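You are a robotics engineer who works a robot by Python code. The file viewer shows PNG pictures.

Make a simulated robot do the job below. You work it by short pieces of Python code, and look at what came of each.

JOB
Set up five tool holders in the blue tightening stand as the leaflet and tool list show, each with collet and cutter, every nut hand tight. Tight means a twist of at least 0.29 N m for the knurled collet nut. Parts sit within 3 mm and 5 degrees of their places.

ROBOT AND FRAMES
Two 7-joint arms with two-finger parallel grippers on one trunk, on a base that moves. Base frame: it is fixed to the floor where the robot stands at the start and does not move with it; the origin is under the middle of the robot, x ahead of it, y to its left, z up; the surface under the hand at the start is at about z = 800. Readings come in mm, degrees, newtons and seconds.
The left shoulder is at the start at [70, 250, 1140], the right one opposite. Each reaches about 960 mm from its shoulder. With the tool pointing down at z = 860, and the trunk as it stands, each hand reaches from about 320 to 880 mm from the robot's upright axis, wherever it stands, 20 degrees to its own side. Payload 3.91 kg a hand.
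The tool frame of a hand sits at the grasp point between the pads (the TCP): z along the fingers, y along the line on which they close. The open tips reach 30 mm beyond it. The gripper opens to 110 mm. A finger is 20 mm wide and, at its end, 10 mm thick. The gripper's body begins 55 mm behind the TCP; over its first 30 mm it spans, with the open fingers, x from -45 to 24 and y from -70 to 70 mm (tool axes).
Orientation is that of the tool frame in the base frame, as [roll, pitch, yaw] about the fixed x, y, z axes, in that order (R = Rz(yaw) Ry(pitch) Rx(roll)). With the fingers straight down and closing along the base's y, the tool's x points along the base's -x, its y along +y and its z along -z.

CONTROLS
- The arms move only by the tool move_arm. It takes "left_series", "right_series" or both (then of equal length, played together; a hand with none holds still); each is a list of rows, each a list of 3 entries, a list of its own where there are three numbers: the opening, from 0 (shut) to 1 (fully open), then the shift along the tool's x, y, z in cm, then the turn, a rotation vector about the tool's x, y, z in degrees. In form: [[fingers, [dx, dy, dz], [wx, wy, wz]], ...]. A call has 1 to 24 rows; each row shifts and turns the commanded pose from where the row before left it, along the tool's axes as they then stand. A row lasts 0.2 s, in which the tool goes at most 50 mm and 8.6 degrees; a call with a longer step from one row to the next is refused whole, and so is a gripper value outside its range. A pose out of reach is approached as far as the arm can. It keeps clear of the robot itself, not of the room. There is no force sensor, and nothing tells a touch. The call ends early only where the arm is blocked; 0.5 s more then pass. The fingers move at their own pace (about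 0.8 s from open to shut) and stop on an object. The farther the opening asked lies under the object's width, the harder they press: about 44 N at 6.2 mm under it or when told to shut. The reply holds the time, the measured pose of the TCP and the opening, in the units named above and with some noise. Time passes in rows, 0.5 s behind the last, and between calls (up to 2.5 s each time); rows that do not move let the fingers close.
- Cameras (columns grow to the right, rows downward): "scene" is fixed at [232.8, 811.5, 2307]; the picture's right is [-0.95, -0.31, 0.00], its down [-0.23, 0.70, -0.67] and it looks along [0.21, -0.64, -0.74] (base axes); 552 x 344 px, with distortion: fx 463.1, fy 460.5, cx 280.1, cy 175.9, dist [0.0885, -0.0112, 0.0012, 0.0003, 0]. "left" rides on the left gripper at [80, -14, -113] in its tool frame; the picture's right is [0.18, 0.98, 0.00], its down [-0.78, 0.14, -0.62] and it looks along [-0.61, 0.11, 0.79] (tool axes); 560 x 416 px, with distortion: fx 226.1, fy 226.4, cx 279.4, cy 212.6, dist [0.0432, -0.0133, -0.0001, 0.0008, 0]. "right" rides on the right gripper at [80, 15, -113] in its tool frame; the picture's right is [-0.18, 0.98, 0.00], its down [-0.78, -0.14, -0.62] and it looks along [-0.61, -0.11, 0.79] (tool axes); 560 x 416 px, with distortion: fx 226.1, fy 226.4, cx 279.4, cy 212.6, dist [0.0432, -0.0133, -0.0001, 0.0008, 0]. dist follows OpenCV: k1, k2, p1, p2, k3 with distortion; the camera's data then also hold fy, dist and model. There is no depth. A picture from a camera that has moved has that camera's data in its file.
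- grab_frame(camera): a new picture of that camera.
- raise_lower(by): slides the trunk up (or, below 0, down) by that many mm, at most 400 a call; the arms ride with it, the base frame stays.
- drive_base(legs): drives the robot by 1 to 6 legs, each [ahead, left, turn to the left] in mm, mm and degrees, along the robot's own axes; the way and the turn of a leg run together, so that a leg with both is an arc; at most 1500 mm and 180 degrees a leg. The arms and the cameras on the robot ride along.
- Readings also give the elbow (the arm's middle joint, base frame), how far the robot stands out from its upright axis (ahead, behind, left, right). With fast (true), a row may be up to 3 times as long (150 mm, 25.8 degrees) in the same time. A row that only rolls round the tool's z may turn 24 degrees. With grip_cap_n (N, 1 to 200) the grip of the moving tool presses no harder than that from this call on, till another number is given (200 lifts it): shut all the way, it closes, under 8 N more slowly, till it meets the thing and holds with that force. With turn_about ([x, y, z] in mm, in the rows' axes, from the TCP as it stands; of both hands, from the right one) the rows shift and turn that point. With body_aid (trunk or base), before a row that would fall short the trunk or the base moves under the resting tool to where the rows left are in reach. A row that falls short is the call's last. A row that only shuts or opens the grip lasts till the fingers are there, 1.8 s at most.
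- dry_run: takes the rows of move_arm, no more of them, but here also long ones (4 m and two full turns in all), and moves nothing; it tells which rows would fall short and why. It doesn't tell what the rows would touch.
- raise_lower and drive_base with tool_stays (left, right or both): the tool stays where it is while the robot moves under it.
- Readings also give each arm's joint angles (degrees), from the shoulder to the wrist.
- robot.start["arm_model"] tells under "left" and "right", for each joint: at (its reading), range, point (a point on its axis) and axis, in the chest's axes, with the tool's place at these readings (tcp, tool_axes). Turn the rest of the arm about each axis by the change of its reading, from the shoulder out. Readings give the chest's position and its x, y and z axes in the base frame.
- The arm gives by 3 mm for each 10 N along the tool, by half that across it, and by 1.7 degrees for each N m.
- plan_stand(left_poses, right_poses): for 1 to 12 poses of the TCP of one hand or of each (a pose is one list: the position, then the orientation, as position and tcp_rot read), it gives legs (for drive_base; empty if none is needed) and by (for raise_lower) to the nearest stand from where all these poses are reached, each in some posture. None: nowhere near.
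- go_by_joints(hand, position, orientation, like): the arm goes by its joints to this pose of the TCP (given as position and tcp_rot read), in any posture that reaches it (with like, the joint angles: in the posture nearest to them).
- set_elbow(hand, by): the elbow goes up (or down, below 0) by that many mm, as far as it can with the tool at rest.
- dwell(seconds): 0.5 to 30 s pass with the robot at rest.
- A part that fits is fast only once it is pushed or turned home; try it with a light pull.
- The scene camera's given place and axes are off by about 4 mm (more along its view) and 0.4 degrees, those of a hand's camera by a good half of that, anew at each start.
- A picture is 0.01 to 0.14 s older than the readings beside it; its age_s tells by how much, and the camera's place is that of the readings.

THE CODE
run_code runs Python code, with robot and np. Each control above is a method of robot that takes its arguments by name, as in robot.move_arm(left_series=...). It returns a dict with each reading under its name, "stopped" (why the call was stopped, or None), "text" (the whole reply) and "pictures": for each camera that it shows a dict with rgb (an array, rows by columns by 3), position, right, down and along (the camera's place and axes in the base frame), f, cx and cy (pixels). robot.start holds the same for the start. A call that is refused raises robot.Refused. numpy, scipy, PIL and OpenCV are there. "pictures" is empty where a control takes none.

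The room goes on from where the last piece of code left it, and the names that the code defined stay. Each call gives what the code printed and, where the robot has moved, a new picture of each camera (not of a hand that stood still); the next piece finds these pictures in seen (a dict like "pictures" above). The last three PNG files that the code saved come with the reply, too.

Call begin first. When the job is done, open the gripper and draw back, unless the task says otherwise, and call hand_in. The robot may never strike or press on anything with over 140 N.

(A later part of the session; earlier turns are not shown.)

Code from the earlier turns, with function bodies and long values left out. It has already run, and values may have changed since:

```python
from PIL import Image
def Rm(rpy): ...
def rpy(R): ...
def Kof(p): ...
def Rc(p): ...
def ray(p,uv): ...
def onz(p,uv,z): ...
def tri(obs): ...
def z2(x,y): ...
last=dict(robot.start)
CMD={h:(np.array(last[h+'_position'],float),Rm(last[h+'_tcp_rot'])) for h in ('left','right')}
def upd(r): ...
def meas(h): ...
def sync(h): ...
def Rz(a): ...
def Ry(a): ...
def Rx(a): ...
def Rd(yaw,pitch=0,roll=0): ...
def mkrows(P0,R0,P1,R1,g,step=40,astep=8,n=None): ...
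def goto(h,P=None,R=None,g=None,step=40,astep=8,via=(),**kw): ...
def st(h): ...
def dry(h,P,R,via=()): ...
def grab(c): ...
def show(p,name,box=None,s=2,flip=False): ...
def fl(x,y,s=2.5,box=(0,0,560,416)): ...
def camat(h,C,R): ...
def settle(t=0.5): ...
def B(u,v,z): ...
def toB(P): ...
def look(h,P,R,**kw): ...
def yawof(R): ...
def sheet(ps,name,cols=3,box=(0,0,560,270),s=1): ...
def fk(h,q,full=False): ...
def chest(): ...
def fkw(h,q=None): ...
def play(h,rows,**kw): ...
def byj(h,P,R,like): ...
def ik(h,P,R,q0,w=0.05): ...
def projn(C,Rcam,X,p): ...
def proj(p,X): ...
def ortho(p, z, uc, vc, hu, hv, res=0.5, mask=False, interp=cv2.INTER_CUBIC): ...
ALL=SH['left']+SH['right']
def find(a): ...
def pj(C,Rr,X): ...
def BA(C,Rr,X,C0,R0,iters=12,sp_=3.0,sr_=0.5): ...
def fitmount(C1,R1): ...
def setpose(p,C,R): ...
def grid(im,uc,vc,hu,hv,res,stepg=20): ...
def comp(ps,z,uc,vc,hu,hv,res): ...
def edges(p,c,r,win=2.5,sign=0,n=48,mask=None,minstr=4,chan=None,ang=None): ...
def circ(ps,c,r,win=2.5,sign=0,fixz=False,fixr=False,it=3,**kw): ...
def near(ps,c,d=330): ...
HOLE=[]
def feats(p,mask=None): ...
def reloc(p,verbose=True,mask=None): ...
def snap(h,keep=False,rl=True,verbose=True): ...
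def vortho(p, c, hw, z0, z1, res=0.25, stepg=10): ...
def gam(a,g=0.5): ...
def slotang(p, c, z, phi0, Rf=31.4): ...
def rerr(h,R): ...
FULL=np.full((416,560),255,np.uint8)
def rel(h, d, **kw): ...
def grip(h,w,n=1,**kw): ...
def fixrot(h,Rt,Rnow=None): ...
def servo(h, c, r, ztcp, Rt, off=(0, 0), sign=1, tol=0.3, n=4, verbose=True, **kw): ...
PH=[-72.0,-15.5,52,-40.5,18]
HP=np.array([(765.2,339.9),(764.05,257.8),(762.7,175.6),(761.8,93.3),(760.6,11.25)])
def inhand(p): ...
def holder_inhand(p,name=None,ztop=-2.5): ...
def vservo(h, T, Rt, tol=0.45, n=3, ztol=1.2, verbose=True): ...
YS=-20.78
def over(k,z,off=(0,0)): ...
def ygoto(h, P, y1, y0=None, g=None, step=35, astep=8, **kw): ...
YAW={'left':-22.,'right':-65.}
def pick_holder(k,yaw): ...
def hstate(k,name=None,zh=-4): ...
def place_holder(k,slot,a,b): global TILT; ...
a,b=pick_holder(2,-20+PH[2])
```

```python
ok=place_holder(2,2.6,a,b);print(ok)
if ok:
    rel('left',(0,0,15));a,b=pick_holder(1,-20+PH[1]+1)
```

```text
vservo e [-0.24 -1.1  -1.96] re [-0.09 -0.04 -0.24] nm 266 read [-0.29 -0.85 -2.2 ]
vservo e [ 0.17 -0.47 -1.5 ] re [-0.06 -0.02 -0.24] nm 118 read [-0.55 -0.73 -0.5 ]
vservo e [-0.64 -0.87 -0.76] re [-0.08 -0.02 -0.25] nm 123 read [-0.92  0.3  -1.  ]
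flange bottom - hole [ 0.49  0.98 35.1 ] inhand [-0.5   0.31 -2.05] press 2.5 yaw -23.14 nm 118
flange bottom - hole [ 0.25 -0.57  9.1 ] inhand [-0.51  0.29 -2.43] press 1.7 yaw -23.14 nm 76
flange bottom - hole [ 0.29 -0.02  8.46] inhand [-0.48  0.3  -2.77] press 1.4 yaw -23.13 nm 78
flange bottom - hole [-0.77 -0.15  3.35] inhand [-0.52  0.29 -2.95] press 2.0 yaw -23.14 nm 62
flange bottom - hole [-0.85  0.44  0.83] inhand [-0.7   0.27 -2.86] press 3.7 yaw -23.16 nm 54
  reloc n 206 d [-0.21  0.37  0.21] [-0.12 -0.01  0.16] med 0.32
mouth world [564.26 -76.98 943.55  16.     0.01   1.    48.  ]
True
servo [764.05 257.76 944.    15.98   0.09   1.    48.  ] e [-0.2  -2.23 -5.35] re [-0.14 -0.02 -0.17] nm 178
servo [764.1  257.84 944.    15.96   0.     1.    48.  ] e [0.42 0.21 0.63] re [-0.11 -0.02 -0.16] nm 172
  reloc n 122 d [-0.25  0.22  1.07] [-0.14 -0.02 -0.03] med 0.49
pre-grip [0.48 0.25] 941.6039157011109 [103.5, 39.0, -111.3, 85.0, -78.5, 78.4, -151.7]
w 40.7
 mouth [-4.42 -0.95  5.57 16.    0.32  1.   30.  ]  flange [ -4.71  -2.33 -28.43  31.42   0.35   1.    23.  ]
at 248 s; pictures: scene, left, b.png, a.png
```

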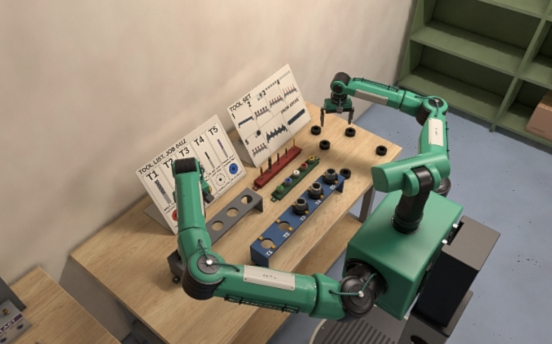

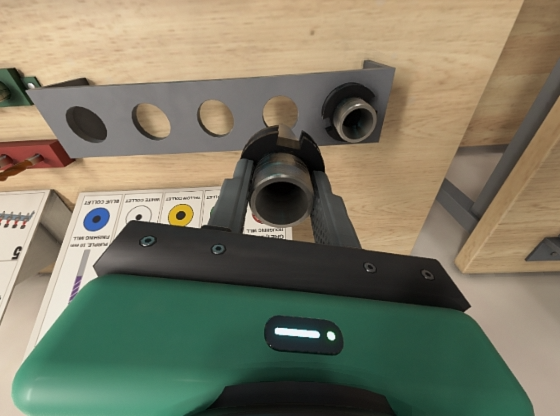

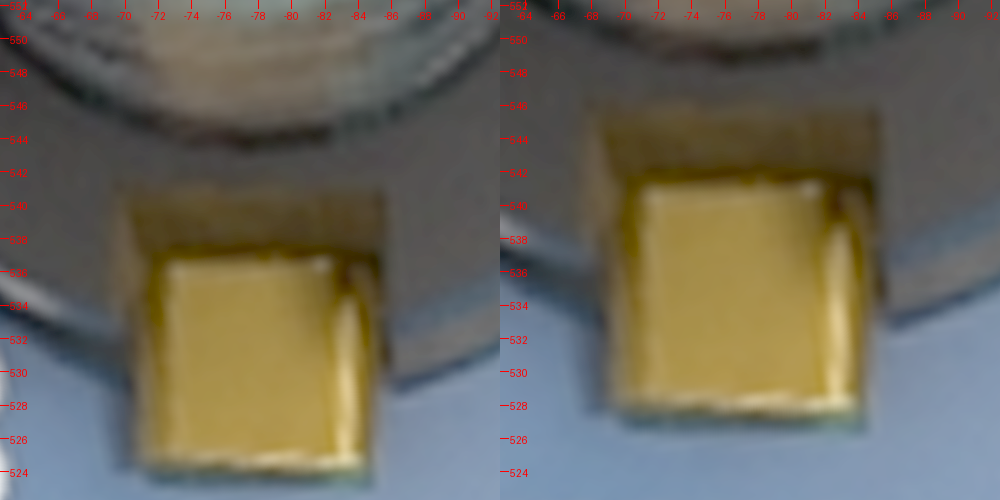

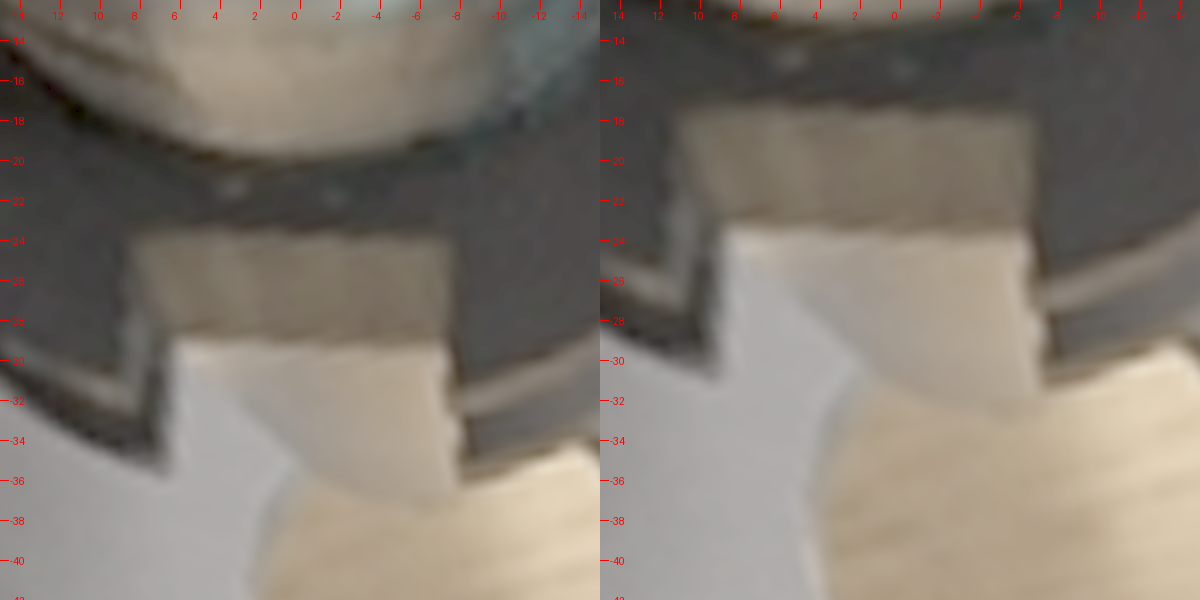

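```python
def mouth_inhand(q):
    best=None
    for z in (-7,-4,-1,2):
        a=circ([q],[0,0.3,z],16,sign=1,fixr=True,mask=FULL,ang=np.arange(0,360,7.5))
        if a is not None and abs(a[1]-0.3)<0.5 and (best is None or (a[6]-20*a[4])>(best[6]-20*best[4])): best=a
    return best
def holder_inhand(p,name=None):
    q=inhand(p);a=mouth_inhand(q)
    b=circ([q],[a[0],a[1],a[2]-34],31.42,sign=1,fixz=True,fixr=True,mask=FULL,ang=np.r_[115:160:3,200:245:3],minstr=2)
    print(' mouth',a,' flange',b)
    Image.fromarray(np.hstack([grid(gam(ortho(q,a[2]-dz,-27,0,15,15,0.05)),-27,0,15,15,0.05,2) for dz in(34,50)])).save('a.png')
    return q,a,b
def hstate(k,name=None):
    p=snap('left',verbose=False);q=inhand(p);a=mouth_inhand(q)
    fb=toB(p['Pv']+p['Rv']@np.array([-a[0]+TILT,a[1],-a[2]+50]))
    print('flange bottom - hole',fb-HOLE[k],'inhand',a[:3],'press',(meas('left')[0]-CMD['left'][0])[2].round(1),'yaw',round(yawof(p['Rv']),2),'nm',p['nm'])
    return p,fb-HOLE[k]
p=snap('left');q,a,b=holder_inhand(p);st('left');print(last['chest position'])
```

```text
reloc n 307 d [0.1  0.92 0.04] [-0.02  0.02 -0.  ] med 0.41
 mouth [ 0.29  0.32  1.9  16.    0.02  1.   48.  ]  flange [  0.04   0.44 -32.1   31.42   0.1    1.    27.  ]
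left t 247.7 P [ 805.4  -20.1 1081.3] err [0.21 0.99 1.65] rerr [-0.14 -0.03  0.2 ] w 40.7 q [114.3, 38.1, -107.8, 81.7, -71.1, 90.2, -153.9]
[95.3, -35.4, 1135.5]
at 248 s; pictures: a.png
```

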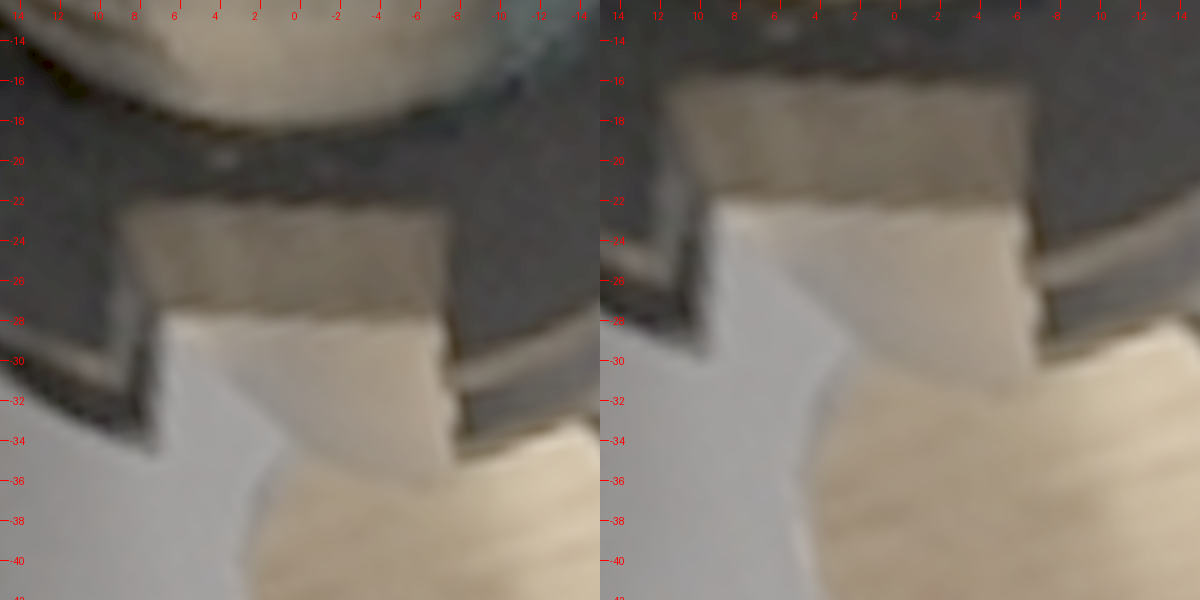

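```python
ok=place_holder(1,-1.7,a,b);print(ok)
if ok:
    rel('left',(0,0,15));a,b=pick_holder(0,-20+PH[0]+180)
```

```text
vservo e [ 1.1  -0.42 -2.82] re [ 0.02  0.24 -0.13] nm 437 read [ 0.94 -0.52 -2.  ]
vservo e [ 1.74 -1.77 -2.35] re [ 0.04  0.26 -0.14] nm 296 read [ 2.19 -2.51 -1.4 ]
vservo e [-0.67 -0.28 -0.37] re [ 0.05  0.25 -0.14] nm 290 read [-1.35 -0.07 -0.2 ]
flange bottom - hole [ 0.55  0.25 38.7 ] inhand [0.29 0.34 1.95] press 2.5 yaw -18.94 nm 260
flange bottom - hole [ 0.52 -0.44 10.62] inhand [0.27 0.32 1.98] press 3.8 yaw -18.93 nm 183
flange bottom - hole [-0.06 -0.11  8.73] inhand [0.27 0.33 1.97] press 2.6 yaw -18.94 nm 211
flange bottom - hole [ 0.49 -0.19  2.68] inhand [0.31 0.33 1.94] press 3.6 yaw -18.93 nm 186
flange bottom - hole [ 0.02 -0.31  0.31] inhand [0.43 0.35 1.87] press 4.9 yaw -18.9 nm 179
  reloc n 359 d [ 0.11  0.15 -0.28] [-0.03  0.01 -0.01] med 0.35
mouth world [565.69  22.61 943.63  16.     0.01   1.    48.  ]
True
servo [765.1  339.48 944.    15.97   0.01   1.    48.  ] e [ 0.74 -4.92 -1.98] re [ 0.05 -0.02 -0.23] nm 275
servo [764.94 339.51 944.    15.93   0.08   1.    47.  ] e [-0.16 -0.41  0.18] re [ 0.06  0.01 -0.24] nm 274
  reloc n 199 d [-0.17  0.66 -0.58] [0.11 0.15 0.03] med 0.65
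pre-grip [-1.13  1.1 ] 944.4686562241251 [111.2, 43.2, -124.1, 82.9, -71.7, 73.3, -39.5]
w 40.2
Traceback (most recent call last):
  File "code42", line 4, in <module>
    rel('left',(0,0,15));a,b=pick_holder(0,-20+PH[0]+180)
                             ~~~~~~~~~~~^^^^^^^^^^^^^^^^^
  File "code37", line 17, in pick_holder
    p=snap('left',rl=False);q,a,b=holder_inhand(p)
                                  ~~~~~~~~~~~~~^^^
  File "code41", line 10, in holder_inhand
    b=circ([q],[a[0],a[1],a[2]-34],31.42,sign=1,fixz=True,fixr=True,mask=FULL,ang=np.r_[115:160:3,200:245:3],minstr=2)
                ~^^^
TypeError: 'NoneType' object is not subscriptable
at 275 s; pictures: scene, left
```

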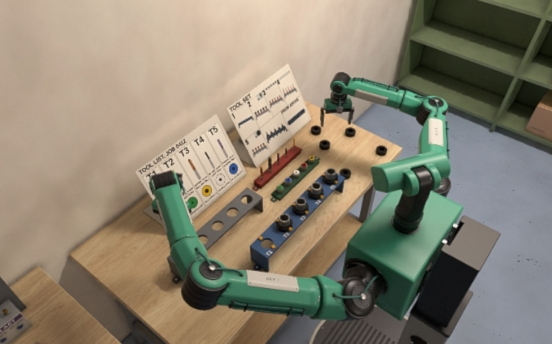

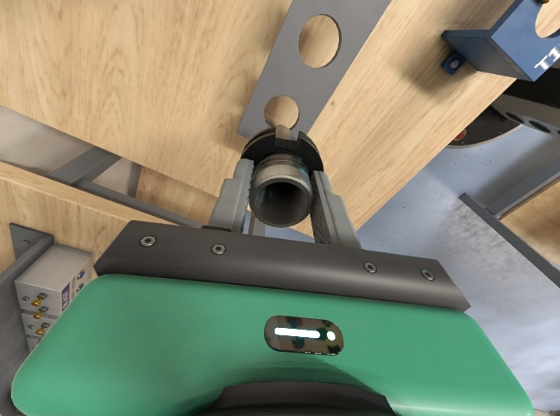

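```python
def mouth_inhand(q):
    best=None
    for z,u in ((-7,0),(-4,0),(-1,0),(2,0),(-1,1.5),(-1,-1.5),(-4,1.5),(-4,-1.5)):
        a=circ([q],[u,0.3,z],16,sign=1,fixr=True,mask=FULL,ang=np.arange(0,360,7.5),minstr=2.5)
        if a is not None and abs(a[1]-0.3)<0.5 and (best is None or (a[6]-20*a[4])>(best[6]-20*best[4])): best=a
        if best is not None and best[6]>=47 and best[4]<0.11: break
    return best
p=snap('left',rl=False);q,a,b=holder_inhand(p);st('left')
```

```text
mouth [ 1.09  0.74 -4.59 16.    0.48  1.   40.  ]  flange [ -0.38  -0.45 -38.59  31.42   0.29   1.    30.  ]
left t 275.2 P [ 837.2   57.2 1083.7] err [2.88 4.39 0.68] rerr [0.01 0.2  0.2 ] w 40.2 q [121.7, 42.1, -120.7, 78.9, -65.9, 86.8, -42.1]
at 275 s; pictures: a.png
```

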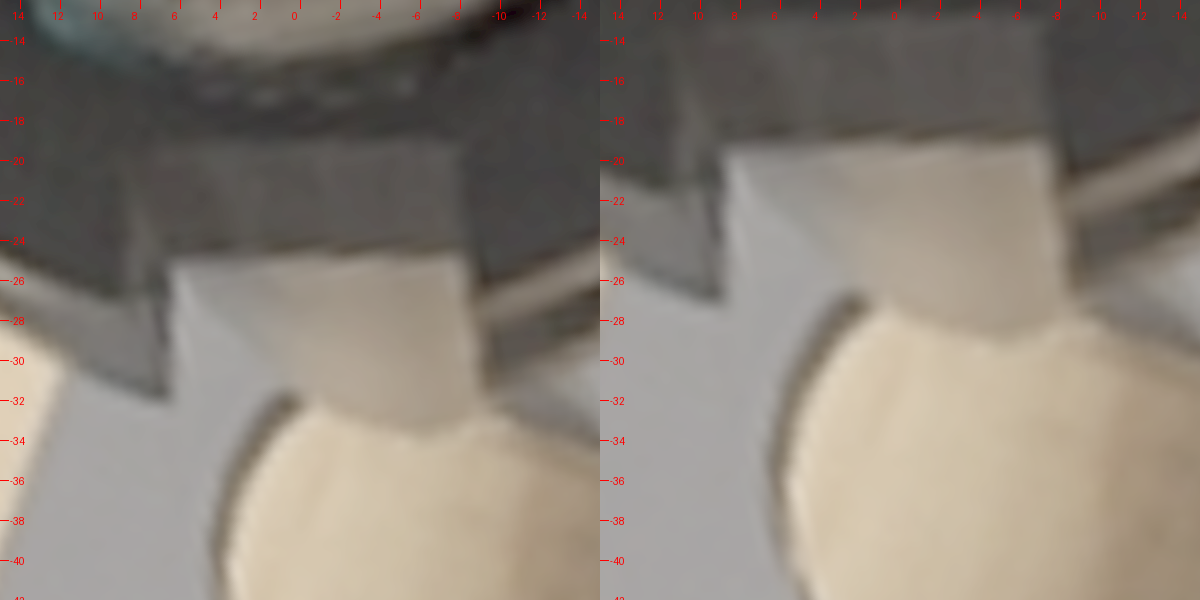

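```python
for z in (-2,0,2):
    for u in (1,2,3):
        print(z,u,circ([q],[u,0.3,z],16,sign=1,fixr=True,mask=FULL,ang=np.arange(0,360,7.5),minstr=2))
Image.fromarray(grid(gam(ortho(q,-0.5,0,0,25,25,0.07)),0,0,25,25,0.07,4)).save('a.png')
```

```text
-2 1 [-0.52  1.38 -1.26 16.    0.24  1.   34.  ]
-2 2 [ 1.7   0.41 -0.1  16.    0.12  1.   40.  ]
-2 3 [ 6.09  1.34 -8.13 16.    0.18  1.   39.  ]
0 1 [-6.61 -1.08  9.72 16.    0.13  1.   28.  ]
0 2 [ 6.15  1.34 -8.23 16.    0.18  1.   37.  ]
0 3 [-3.97 -1.04  9.98 16.    0.23  1.   36.  ]
2 1 [-3.79 -0.87  9.72 16.    0.2   1.   37.  ]
2 2 [-3.81 -0.91  9.77 16.    0.21  1.   37.  ]
2 3 [-3.85 -0.92  9.8  16.    0.22  1.   37.  ]
at 275 s; pictures: a.png
```

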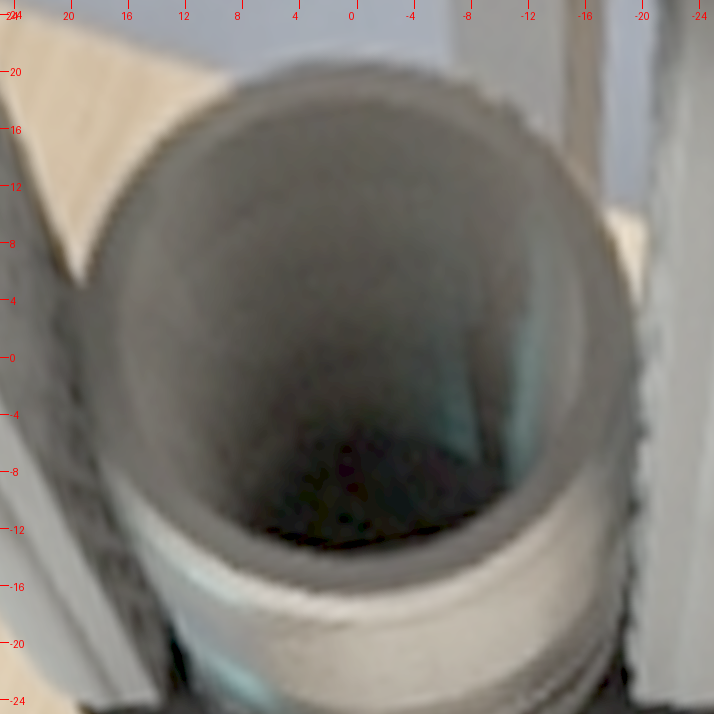

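```python
ygoto('left',B(*over(0,1090,(2,0.3))),YS-1,step=30);settle()
def mouth_inhand(q):
    best=None
    for z,u in ((-1,2),(-3,2),(-1,1),(-4,0)):
        a=circ([q],[u,0.3,z],16,sign=1,fixr=True,mask=FULL,ang=np.arange(0,360,7.5),minstr=2.5,win=1.5)
        if a is not None and abs(a[1]-0.3)<0.5 and (best is None or (a[6]-20*a[4])>(best[6]-20*best[4])): best=a
        if best is not None and best[6]>=47 and best[4]<0.11: break
    return best
p=snap('left',rl=False);q,a,b=holder_inhand(p);st('left')
```

```text
mouth [ 1.66  0.28  0.   16.    0.01  1.   48.  ]  flange [  1.56   0.2  -34.    31.42   0.08   1.    26.  ]
left t 279.0 P [ 572.8  -76.6 1091.7] err [-0.    1.74  1.7 ] rerr [ 0.28 -0.11 -0.02] w 40.2 q [121.5, 37.0, -102.9, 116.5, -65.0, 85.4, -106.3]
at 279 s; pictures: scene, left, a.png
```

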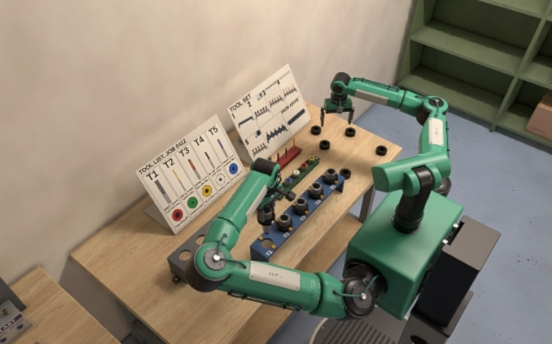

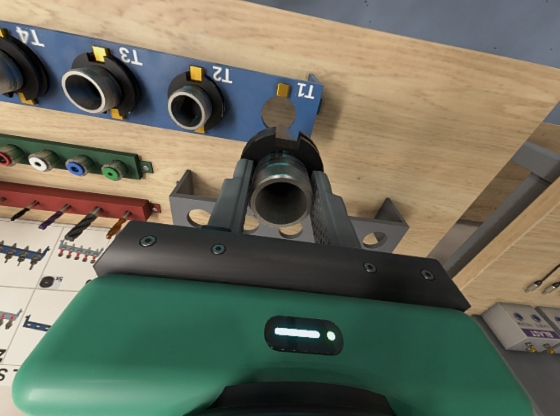

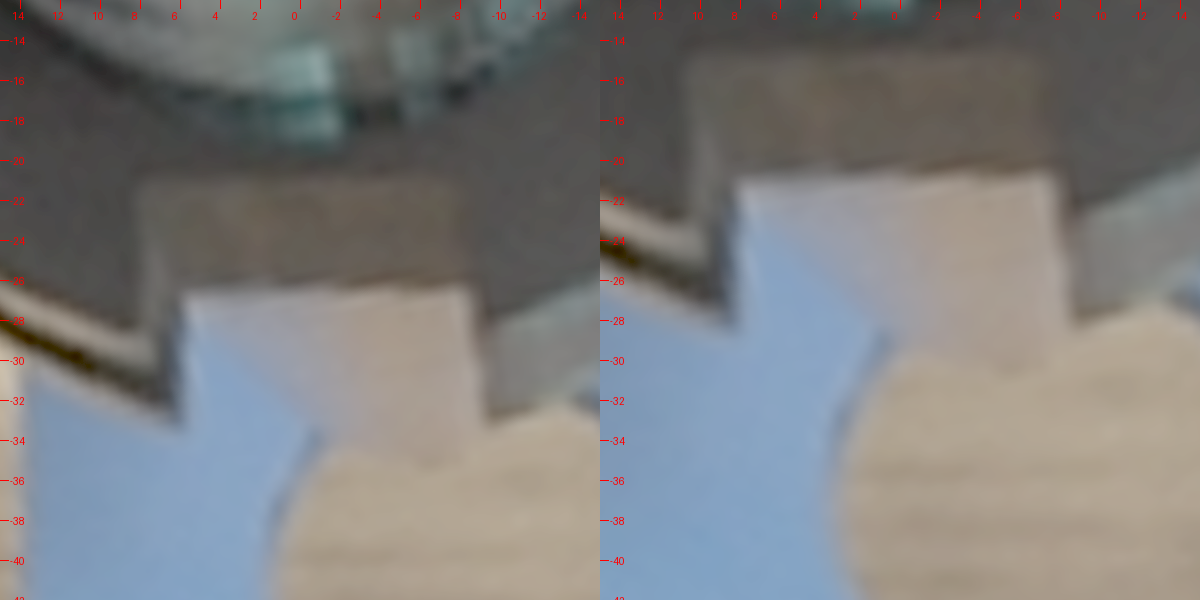

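```python
ok=place_holder(0,1.0,a,b);print(ok)
if ok:
    rel('left',(0,0,60));ygoto('left',B(600,400,1090),-20)
```

```text
vservo e [ 0.65 -1.43 -2.64] re [-0.22 -0.05 -0.15] nm 401 read [ 0.77 -1.14 -2.8 ]
vservo e [ 0.63 -0.79 -1.11] re [-0.21 -0.06 -0.16] nm 280 read [-0.6  -0.89 -0.7 ]
vservo e [-0.02 -0.79 -1.02] re [-0.19 -0.06 -0.16] nm 290 read [ 0.33  0.09 -0.5 ]
flange bottom - hole [-0.09  0.86 37.18] inhand [ 1.7   0.27 -0.05] press 1.6 yaw -21.62 nm 287
flange bottom - hole [-0.11  0.26  9.8 ] inhand [ 1.67  0.27 -0.  ] press 1.4 yaw -21.63 nm 228
flange bottom - hole [-0.52 -0.12  2.34] inhand [ 1.77  0.28 -0.08] press 1.5 yaw -21.61 nm 228
flange bottom - hole [-0.13  0.09 -0.09] inhand [ 1.77  0.3  -0.07] press 2.1 yaw -21.57 nm 212
  reloc n 357 d [0.06 0.87 0.9 ] [-0.03  0.07  0.04] med 0.37
mouth world [566.92 122.59 943.57  16.     0.09   1.    48.  ]
True
at 295 s; pictures: scene, left
```

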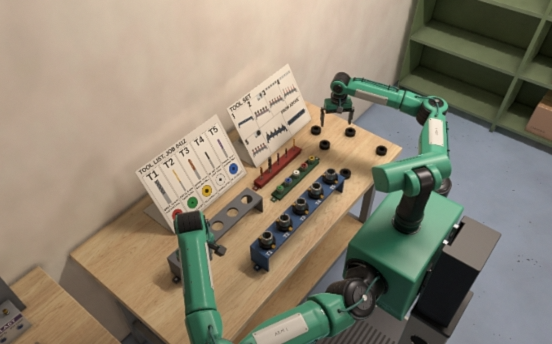

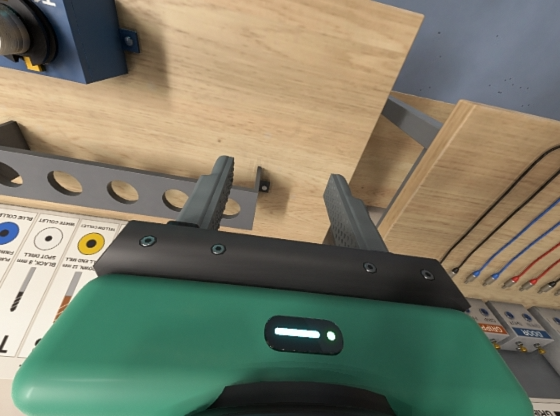

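```python
R=Rd(32,42)
P=camat('right',B(600,-545,915),R);print(toB(P))
goto('right',B(640,-480,1000),Rd(32),g=1.0);YAW['right']=32
dry('right',P,R,via=[(P+[0,0,60],R)])
goto('right',P+[0,0,60],R);p2=look('right',P,R);st('right')
show(p2,'a.png',box=(0,0,560,260),s=3,flip=True)
CP=np.array([(723.7,-153.4),(722.8,-209.2),(722,-265),(721.2,-320.8),(720.4,-376.7)])
Image.fromarray(np.hstack([vortho(p2,CP[4],25,795,865,0.1,5),vortho(p2,CP[3],25,795,865,0.1,5),vortho(p2,CP[2],25,795,865,0.1,5)])).save('b.png')
```

```text
[ 694.97 -447.8   884.56]
every row is in reach
  reloc n 24 d [ 0.61 -0.37 -0.62] [-0.09 -0.07 -0.  ] med 0.72
right t 300.9 P [ 499.2 -657.7  885.3] err [-0.7   0.79  0.74] rerr [0.13 0.08 0.13] w 110.0 q [66.2, 78.0, -78.7, 95.0, 115.9, -46.6, -50.5]
at 301 s; pictures: scene, right, a.png, b.png
```

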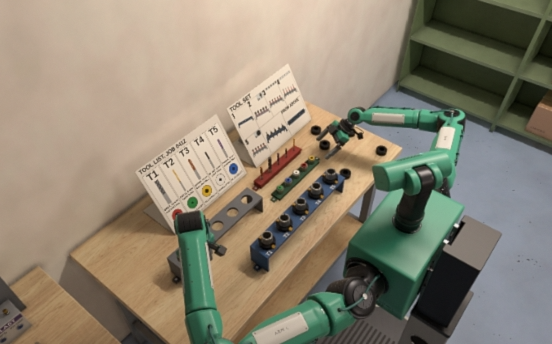

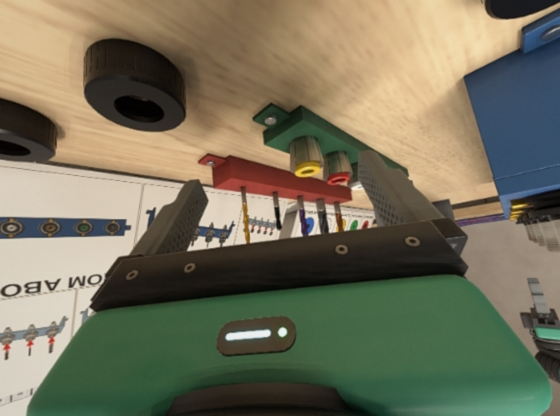

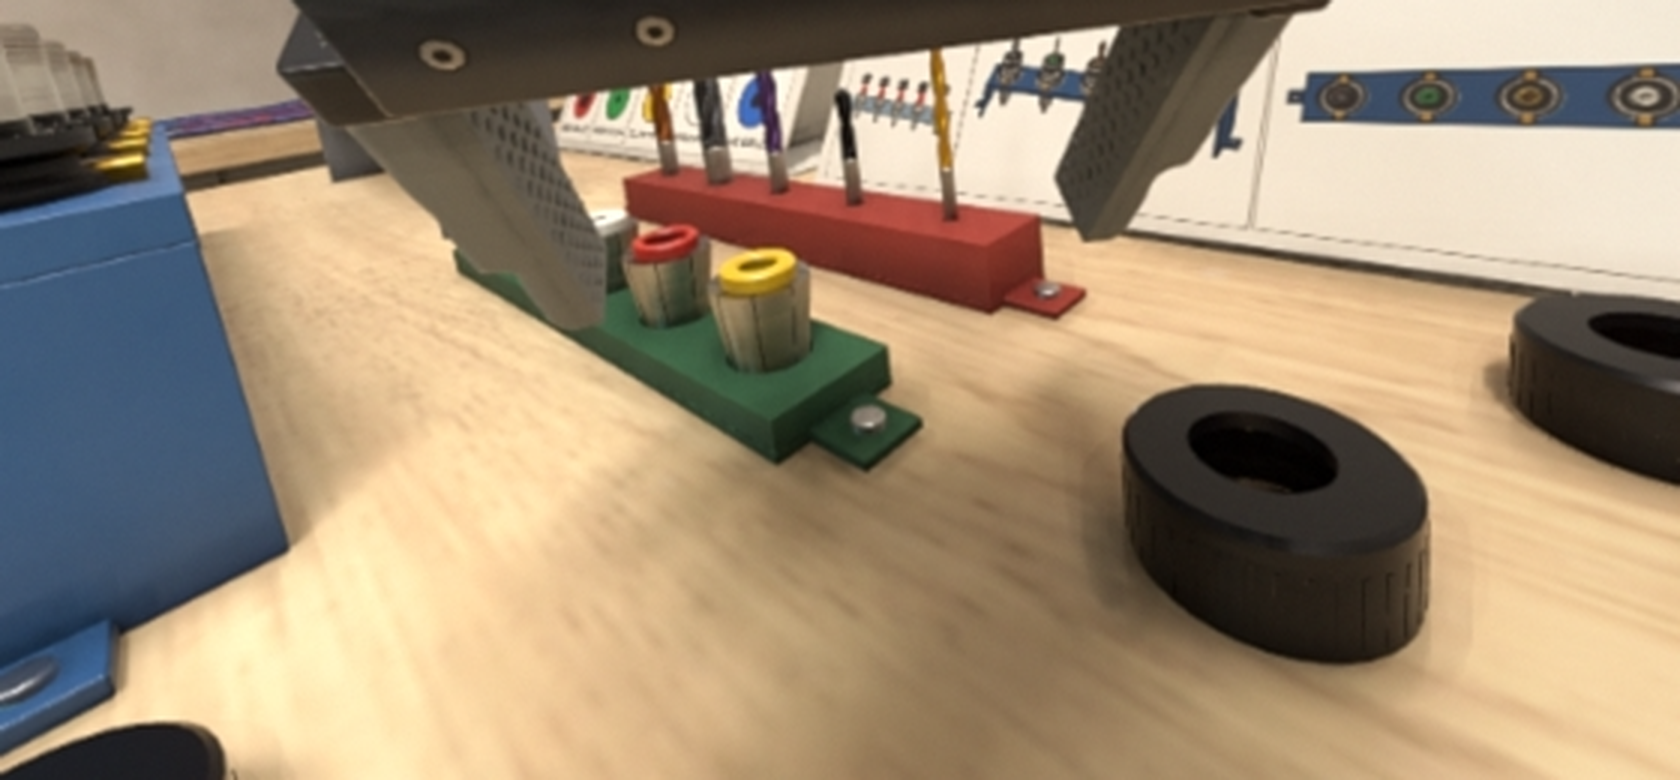

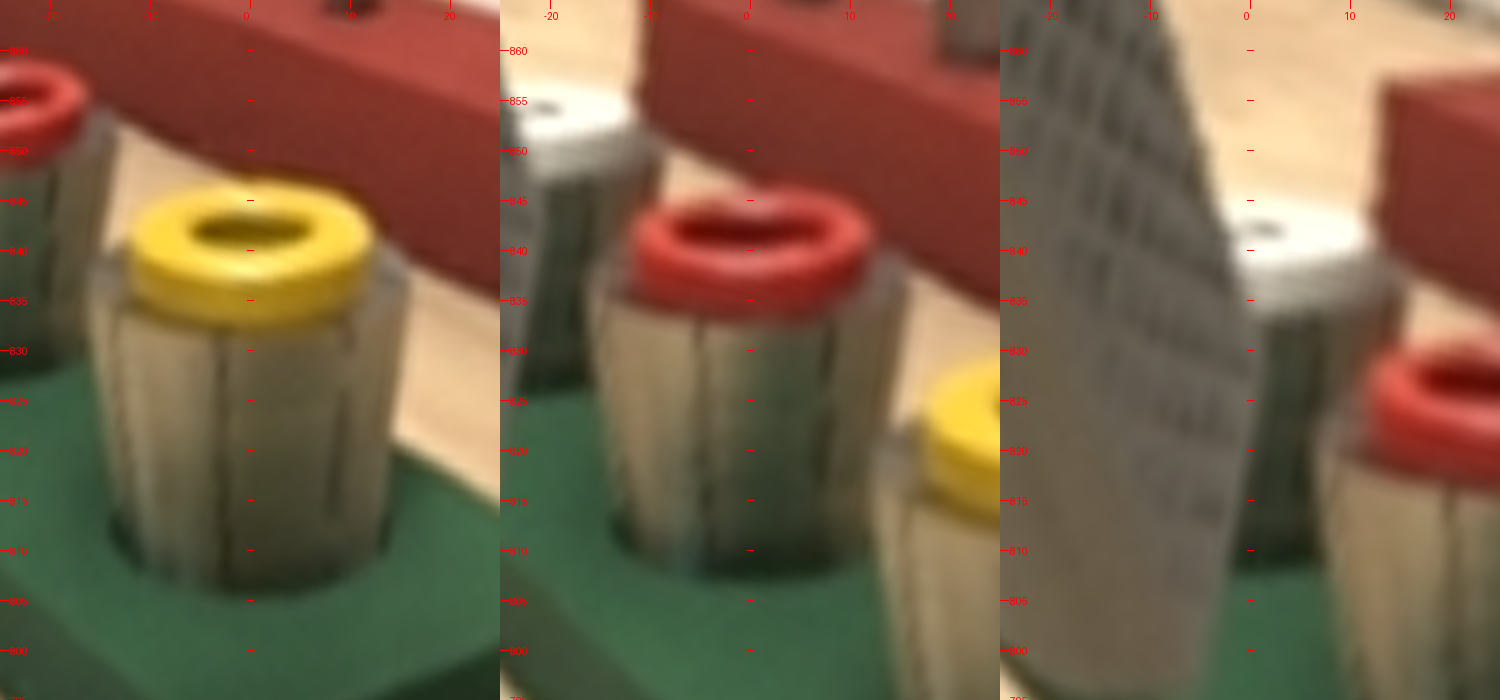

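```python
CN=['green','blue','white','red','yellow'];BORE=dict(green=3,blue=5,white=4,red=8,yellow=6)
for i,n in enumerate(CN):
    x=circ(near(ALL,np.r_[CP[i],842],380),np.r_[CP[i],842],BORE[n]+.2,win=1.5,sign=1);print(n,x);CP[i]=x[:2]
goto('right',CMD['right'][0]+[0,0,110],None)
goto('right',B(*CP[3],960),Rd(YS),g=46/110);YAW['right']=YS
def pick_collet(n):
    i=CN.index(n);Rt=Rd(YS)
    ygoto('right',B(*CP[i],960),YS,g=46/110)
    goto('right',B(*CP[i],885),Rt,step=20);settle()
    p=vservo('right',np.r_[CP[i],885],Rt,tol=0.7,n=2)
    print('bore',circ([p],np.r_[CP[i],842],BORE[n]+.2,win=1.5,sign=1,fixz=True,mask=FULL))
    rel('right',(0,0,-23),step=10);settle()
    p=vservo('right',np.r_[CP[i],862],Rt,tol=1.0,n=1,ztol=1)
    return p
p=pick_collet('red');show(p,'a.png',box=(180,80,380,240),s=4)
```

```text
green [ 723.52 -152.83  841.79    3.36    0.39   15.    713.  ]
blue [ 722.7  -208.94  841.94    5.38    0.3    13.    617.  ]
white [ 721.85 -264.93  841.95    4.17    0.2    10.    480.  ]
red [ 721.06 -320.86  842.35    8.38    0.29   11.    484.  ]
yellow [ 720.28 -376.95  842.07    6.23    0.19    7.    336.  ]
vservo e [-1.06  0.28  0.38] re [-0.08  0.03  0.02] nm 147 read [-1.34 -0.62  0.8 ]
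vservo e [-0.72 -0.16  0.14] re [-0.07 -0.01  0.02] nm 158 read [-0.68 -0.38 -0.3 ]
vservo e [ 0.96  0.79 -0.66] re [-0.09  0.01  0.03] nm 161 read [ 2.    1.02 -0.9 ]
bore [ 721.22 -320.88  842.      9.17    0.1     1.     46.  ]
vservo e [ 1.43 -0.79 -0.69] re [-0.06  0.06  0.03] nm 26 read [ 1.87 -2.12  0.6 ]
vservo e [0.42 1.37 0.53] re [-0.04 -0.01  0.02] nm 70 read [0.75 0.67 0.8 ]
at 312 s; pictures: scene, right, a.png
```

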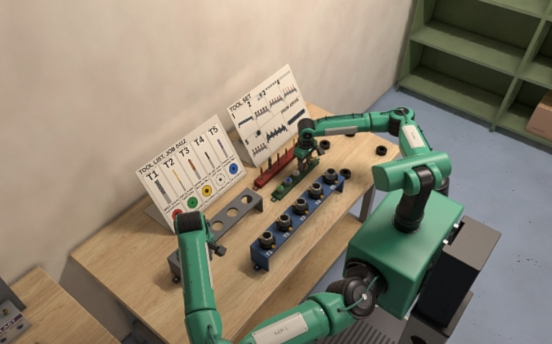

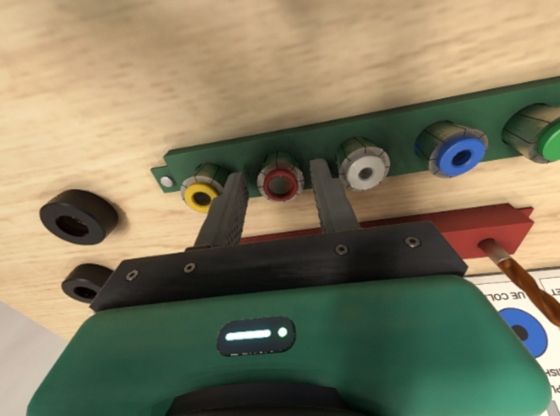

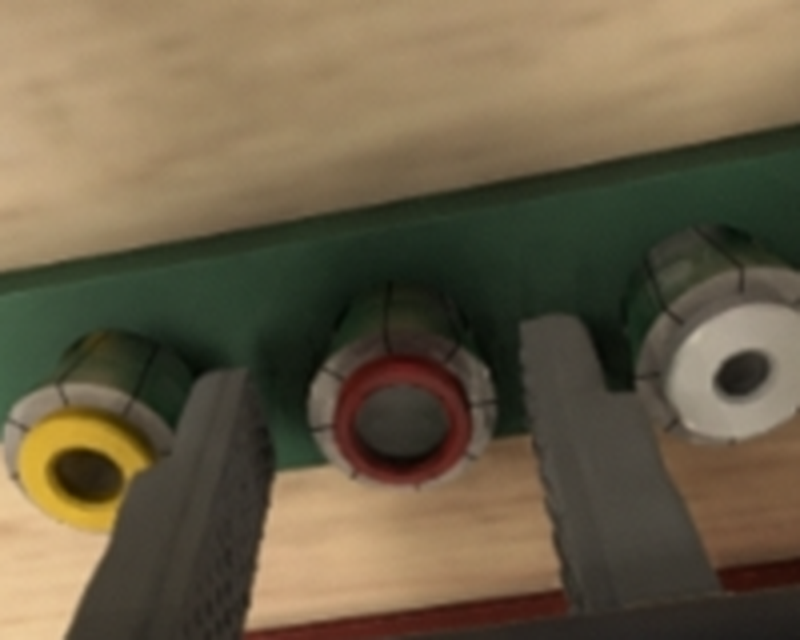

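```python
def collet_inhand(p,name='a.png',z0=-19.5):
    q=inhand(p)
    best=None
    for u in (0,-1.5,1.5):
        a=circ([q],[u,0,z0-4.7],16,win=2,sign=0,fixr=True,fixz=True,mask=FULL,ang=np.r_[-60:61:5,120:241:5])
        if a is not None and(best is None or a[4]<best[4]): best=a
    print(' rim',best)
    if name: Image.fromarray(grid(ortho(q,z0,0,0,30,30,0.1),0,0,30,30,0.1,5)).save(name)
    return best
grip('right',0);print(last['right_grip_width'])
rel('right',(0,0,20),step=7);rel('right',(0,0,30),step=15);settle()
p=snap('right');a=collet_inhand(p);st('right')
```

```text
31.1
  reloc n 234 d [ 0.35 -0.38 -0.19] [-0.03  0.02 -0.12] med 0.48
 rim [  0.02   0.05 -24.2   16.     0.13   1.    41.  ]
right t 314.9 P [ 567.9 -549.8  911.4] err [ 0.63 -1.17 -0.43] rerr [0.13 0.06 0.08] w 31.1 q [81.9, 52.1, -84.0, 93.3, 85.0, -89.7, 42.0]
at 315 s; pictures: scene, right, a.png
```

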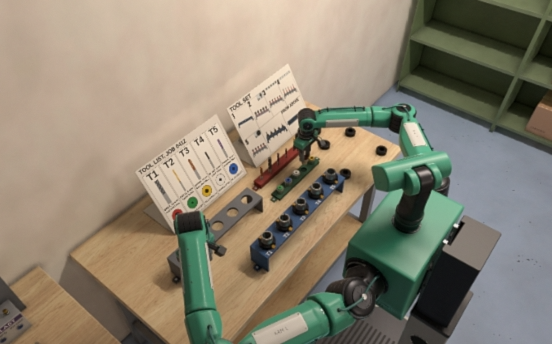

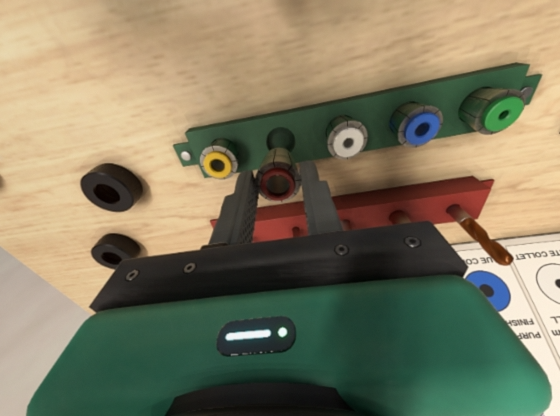

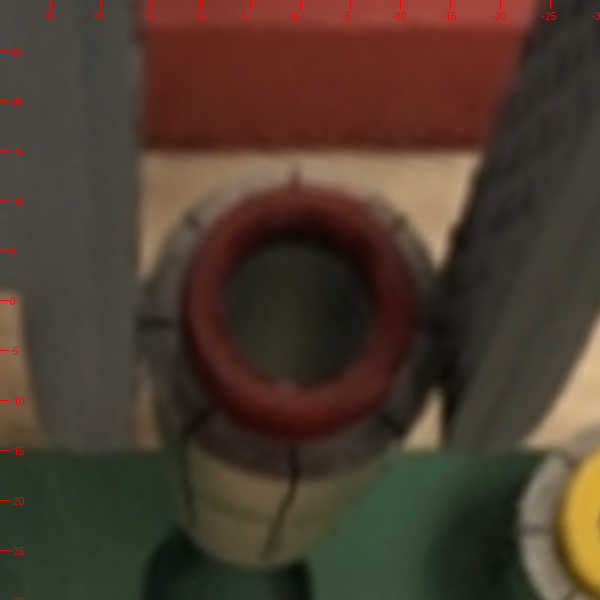

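```python
MOUTH=np.array([(566.95,122.6,943.6),(565.65,22.6,943.6),(564.3,-77.2,943.6),(563.03,-177.2,943.6),(561.7,-277.4,943.6)])
def place_collet(k,a):
    Rt=Rd(YS);T=MOUTH[k][:2]-a[:2]
    P=toB(CMD['right'][0])
    goto('right',B(*T,1030),Rt,via=[(B(P[0],P[1],1030),None)],step=35)
    rel('right',(0,0,-18),step=10);settle()
    p=vservo('right',np.r_[T,1012],Rt,tol=1.2,n=2)
    rel('right',(0,0,-26),step=8);settle()
    p=vservo('right',np.r_[T,986],Rt,tol=0.9,n=1)
    e=np.r_[T,975.5]-toB(p['Pv']);rel('right',(e[0]*.5,e[1]*.5,e[2]),step=4);settle()
    p=snap('right');print('at',toB(p['Pv'])-np.r_[T,975.5]);pa=p
    assert toB(p['Pv'])[2]<978
    grip('right',48);rel('right',(0,0,25),step=13);settle()
    p=snap('right')
    sheet([pa,p],'b.png',cols=2,box=(200,90,360,230),s=4)
    return p
p=place_collet(0,a)
print(circ([p],np.r_[MOUTH[0][:2],948],8.5,win=2,sign=1,mask=FULL,fixr=True))
```

```text
vservo e [-0.71 -0.1   1.25] re [-0.08 -0.13 -0.01] nm 162 read [-0.2  0.1  1.4]
vservo e [ 0.47 -0.   -0.46] re [-0.09 -0.12 -0.02] nm 181 read [ 0.1  -0.43  1.1 ]
vservo e [ 1.32  0.09 -1.07] re [-0.08 -0.12 -0.02] nm 145 read [ 0.92 -0.03 -1.8 ]
vservo e [-0.73 -0.59  0.42] re [-0.08 -0.13 -0.01] nm 125 read [-0.16  0.01 -0.2 ]
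  reloc n 130 d [-0.72  0.81 -0.06] [-0.    0.01 -0.08] med 0.43
at [ 0.19  0.24 -0.37]
  reloc n 167 d [0.1  0.07 0.09] [0.06 0.   0.02] med 0.37
[567.11 122.18 951.95   8.5    0.15   1.    48.  ]
at 328 s; pictures: scene, right, b.png
```

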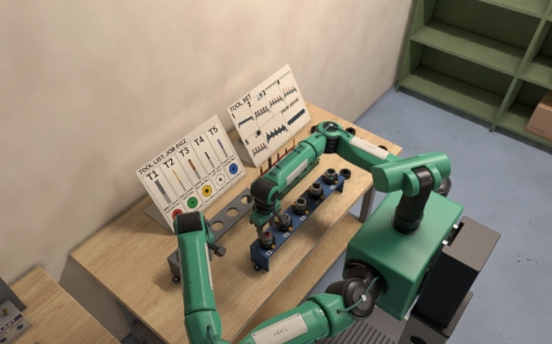

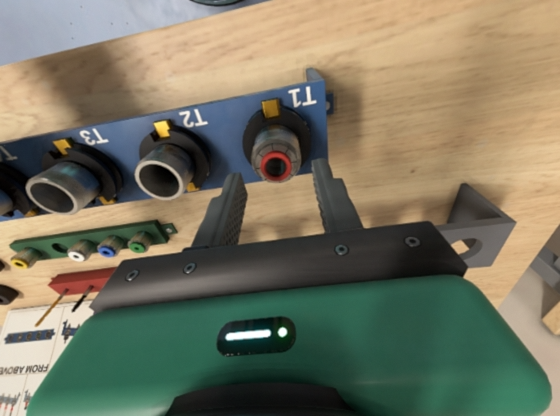

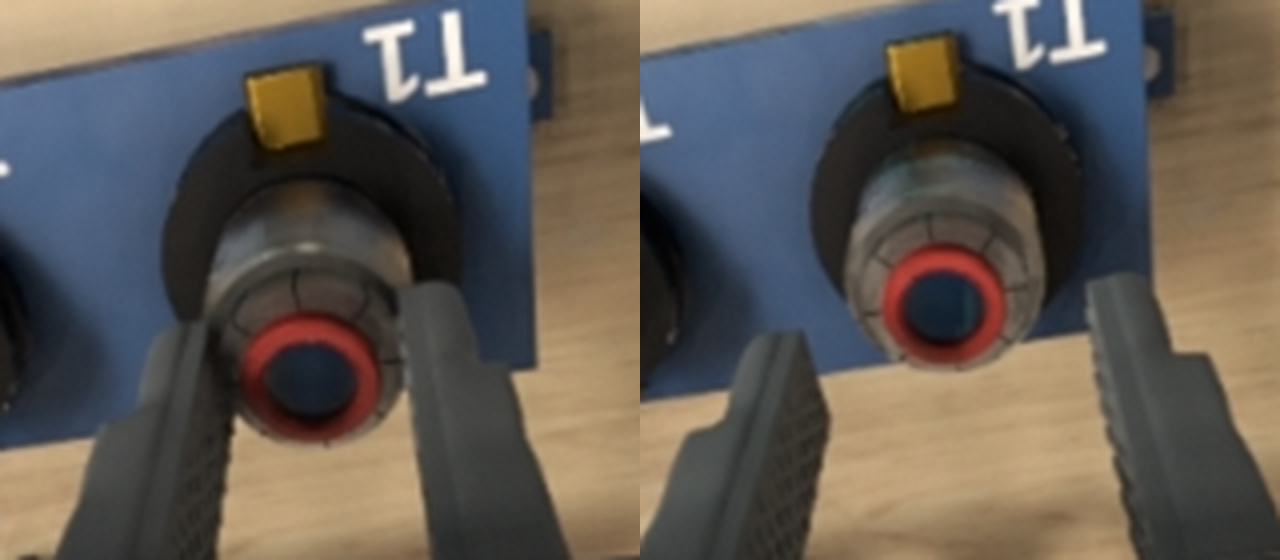

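```python
def do_collet(n,k):
    P=toB(CMD['right'][0]);i=CN.index(n)
    goto('right',B(*CP[i],1020),Rd(YS),via=[(B(P[0],P[1],1020),None)],g=46/110)
    p=pick_collet(n)
    e=np.r_[CP[i],862]-toB(p['Pv']);assert np.abs(e).max()<2.2,e
    grip('right',0);print(n,'w',last['right_grip_width']);assert 29<last['right_grip_width']<34
    rel('right',(0,0,20),step=7);rel('right',(0,0,30),step=15);settle()
    p=snap('right',rl=False);a=collet_inhand(p,None)
    assert np.abs(a[:2]).max()<2.5
    p=place_collet(k,a)
    print(n,'in holder',circ([p],np.r_[MOUTH[k][:2],951.5],BORE[n]+.4,win=1.5,sign=1,mask=FULL,fixz=True))
    return p
pg=do_collet('green',1)
py=do_collet('yellow',2)
```

```text
vservo e [ 0.24 -0.52  0.09] re [ 0.12 -0.22  0.03] nm 169 read [ 0.85 -0.51  0.2 ]
bore [ 723.58 -152.93  842.      3.74    0.1     1.     48.  ]
vservo e [ 0.29 -0.94  0.81] re [ 0.09 -0.29  0.03] nm 103 read [ 0.56 -1.47  1.3 ]
green w 31.4
 rim [  0.53   0.05 -24.2   16.     0.15   1.    40.  ]
vservo e [-1.46 -0.89 -0.11] re [ 0.03 -0.17 -0.01] nm 109 read [-0.52 -1.35 -0.5 ]
vservo e [0.71 0.59 0.28] re [ 0.03 -0.14 -0.04] nm 105 read [1.09 0.08 0.7 ]
vservo e [1.14 1.38 0.02] re [ 0.04 -0.17 -0.  ] nm 74 read [ 1.55  1.74 -1.6 ]
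vservo e [0.19 0.44 0.41] re [ 0.01 -0.15 -0.04] nm 84 read [0.75 0.71 0.  ]
  reloc n 73 d [ 0.62 -0.1  -0.23] [-0.02  0.06  0.04] med 0.25
at [0.63 0.59 0.39]
  reloc n 112 d [-1.32  0.1  -0.1 ] [0.02 0.07 0.03] med 0.31
green in holder [566.34  22.31 951.5    3.42   0.11   1.    48.  ]
vservo e [-0.25 -0.37  0.58] re [ 0.14 -0.28  0.02] nm 154 read [-0.18 -1.52  0.6 ]
bore [ 721.01 -376.65  842.      7.03    0.1     1.     48.  ]
vservo e [ 0.51 -1.44  0.59] re [ 0.11 -0.29 -0.02] nm 110 read [ 1.03 -1.62 -0.4 ]
vservo e [-0.04  0.36  0.68] re [-0.16  0.06 -0.  ] nm 96 read [-0.32  0.34  0.  ]
yellow w 31.4
 rim [  1.07   0.03 -24.2   16.     0.1    1.    44.  ]
vservo e [0.2  0.11 0.44] re [ 0.1  -0.   -0.02] nm 85 read [-0.23 -0.41  1.1 ]
vservo e [-0.1   0.99  1.44] re [ 0.12 -0.02 -0.01] nm 79 read [0.26 0.3  1.5 ]
vservo e [-0.02 -0.49 -0.91] re [ 0.09 -0.   -0.03] nm 82 read [-0.03 -0.66 -0.4 ]
  reloc n 74 d [ 0.1  -0.58 -0.19] [0.01 0.02 0.14] med 0.24
at [-0.32  0.65 -0.12]
  reloc n 98 d [0.27 0.36 0.27] [0.05 0.04 0.14] med 0.26
yellow in holder [564.59 -77.26 951.5    6.22   0.1    1.    48.  ]
at 372 s; pictures: scene, right, b.png
```

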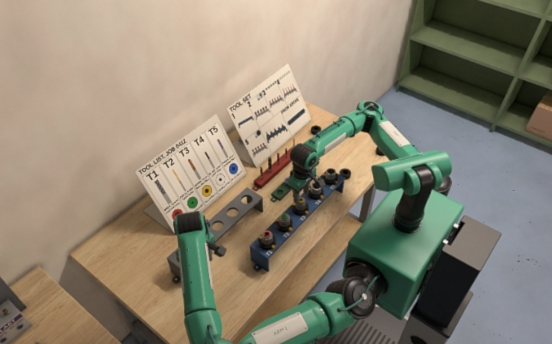

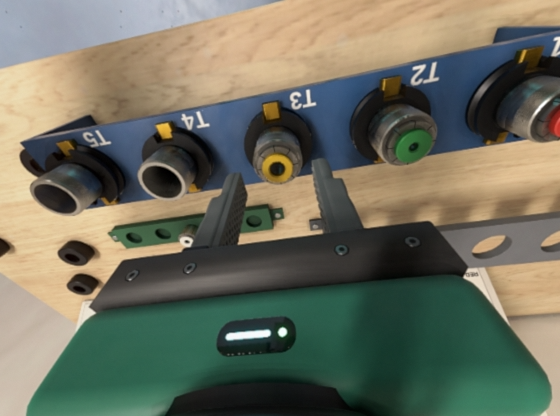

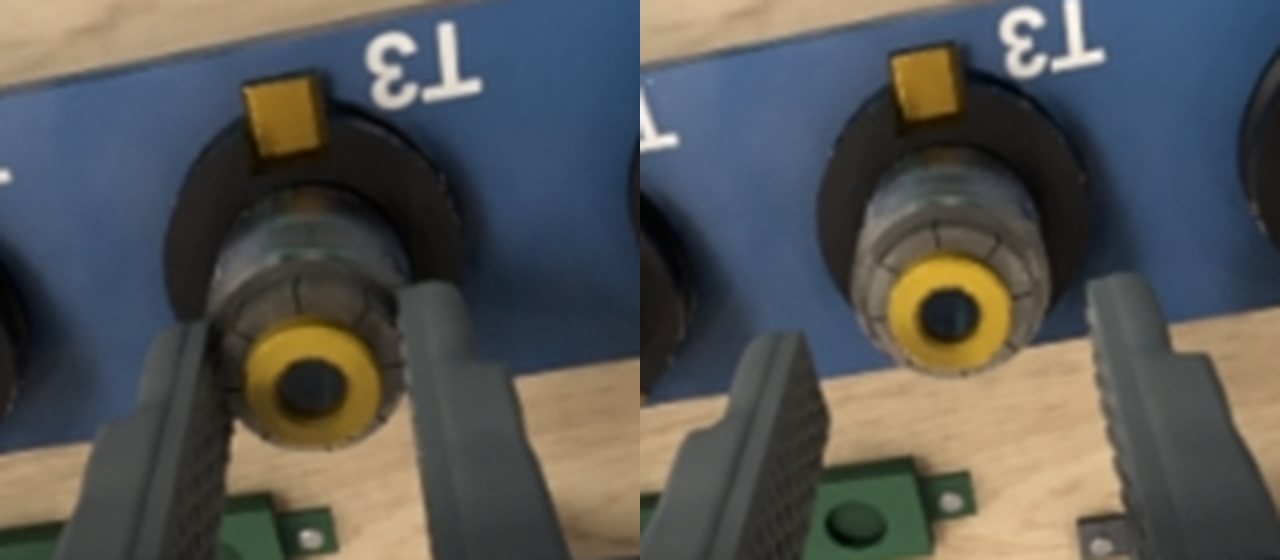

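```python
pw=do_collet('white',3)
pb=do_collet('blue',4)
```

```text
vservo e [ 1.38 -0.58  2.24] re [ 0.23 -0.11  0.02] nm 194 read [1.84 0.52 2.2 ]
vservo e [-0.14 -0.37  0.85] re [ 0.24 -0.11  0.01] nm 124 read [ 1.68 -0.49  0.9 ]
bore [ 721.81 -264.36  842.      4.48    0.23    1.     48.  ]
vservo e [0.1  0.54 0.14] re [ 0.25 -0.08  0.02] nm 141 read [-0.09  0.56  0.5 ]
white w 31.5
 rim [  0.11   0.23 -24.2   16.     0.08   1.    39.  ]
vservo e [ 0.37 -1.31  2.67] re [ 0.16 -0.17 -0.02] nm 151 read [ 0.64 -1.21  2.1 ]
vservo e [ 0.28 -0.98 -0.95] re [ 0.16 -0.16 -0.02] nm 171 read [ 0.1  -1.19 -0.8 ]
vservo e [ 0.9   0.32 -1.59] re [ 0.17 -0.12 -0.03] nm 154 read [ 1.26 -0.56 -1.8 ]
vservo e [ 0.65  0.41 -0.39] re [ 0.16 -0.12 -0.02] nm 151 read [ 1.37 -0.3   0.1 ]
  reloc n 133 d [ 0.16 -0.25 -0.53] [ 0.06 -0.04  0.05] med 0.33
at [ 0.11 -0.49 -0.19]
  reloc n 156 d [ 0.06 -0.    0.44] [ 0.02 -0.06  0.05] med 0.3
white in holder [ 563.84 -177.35  951.5     4.16    0.1     1.     48.  ]
vservo e [0.64 0.85 2.3 ] re [-0.06 -0.11  0.01] nm 159 read [0.41 0.78 1.3 ]
vservo e [ 0.1  -0.63 -0.35] re [-0.01 -0.13  0.02] nm 156 read [-0.44 -1.56  0.1 ]
bore [ 722.97 -208.78  842.      5.95    0.12    1.     48.  ]
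vservo e [ 0.52  0.37 -0.98] re [-0.04 -0.17  0.02] nm 105 read [ 1.14 -0.34 -1.9 ]
blue w 31.6
 rim [  0.06   0.25 -24.2   16.     0.18   1.    44.  ]
vservo e [ 1.07 -0.57  1.7 ] re [ 0.01 -0.21  0.02] nm 216 read [ 0.64 -1.46  2.  ]
vservo e [ 0.16  0.65 -0.12] re [ 0.01 -0.22  0.02] nm 227 read [ 1.41  0.52 -0.2 ]
vservo e [-0.46  1.79 -1.11] re [ 0.   -0.22  0.02] nm 210 read [-0.12  2.09 -1.  ]
vservo e [ 0.23 -0.53  0.3 ] re [-0.01 -0.21  0.01] nm 218 read [ 0.82 -1.08  1.5 ]
  reloc n 194 d [ 0.01  0.8  -0.04] [-0.1  -0.04  0.1 ] med 0.35
at [-0.08  0.13 -0.45]
  reloc n 206 d [-0.17 -0.38  0.55] [-0.12 -0.08  0.  ] med 0.34
blue in holder [ 562.61 -277.94  951.5     5.58    0.1     1.     48.  ]
at 414 s; pictures: scene, right, b.png
```

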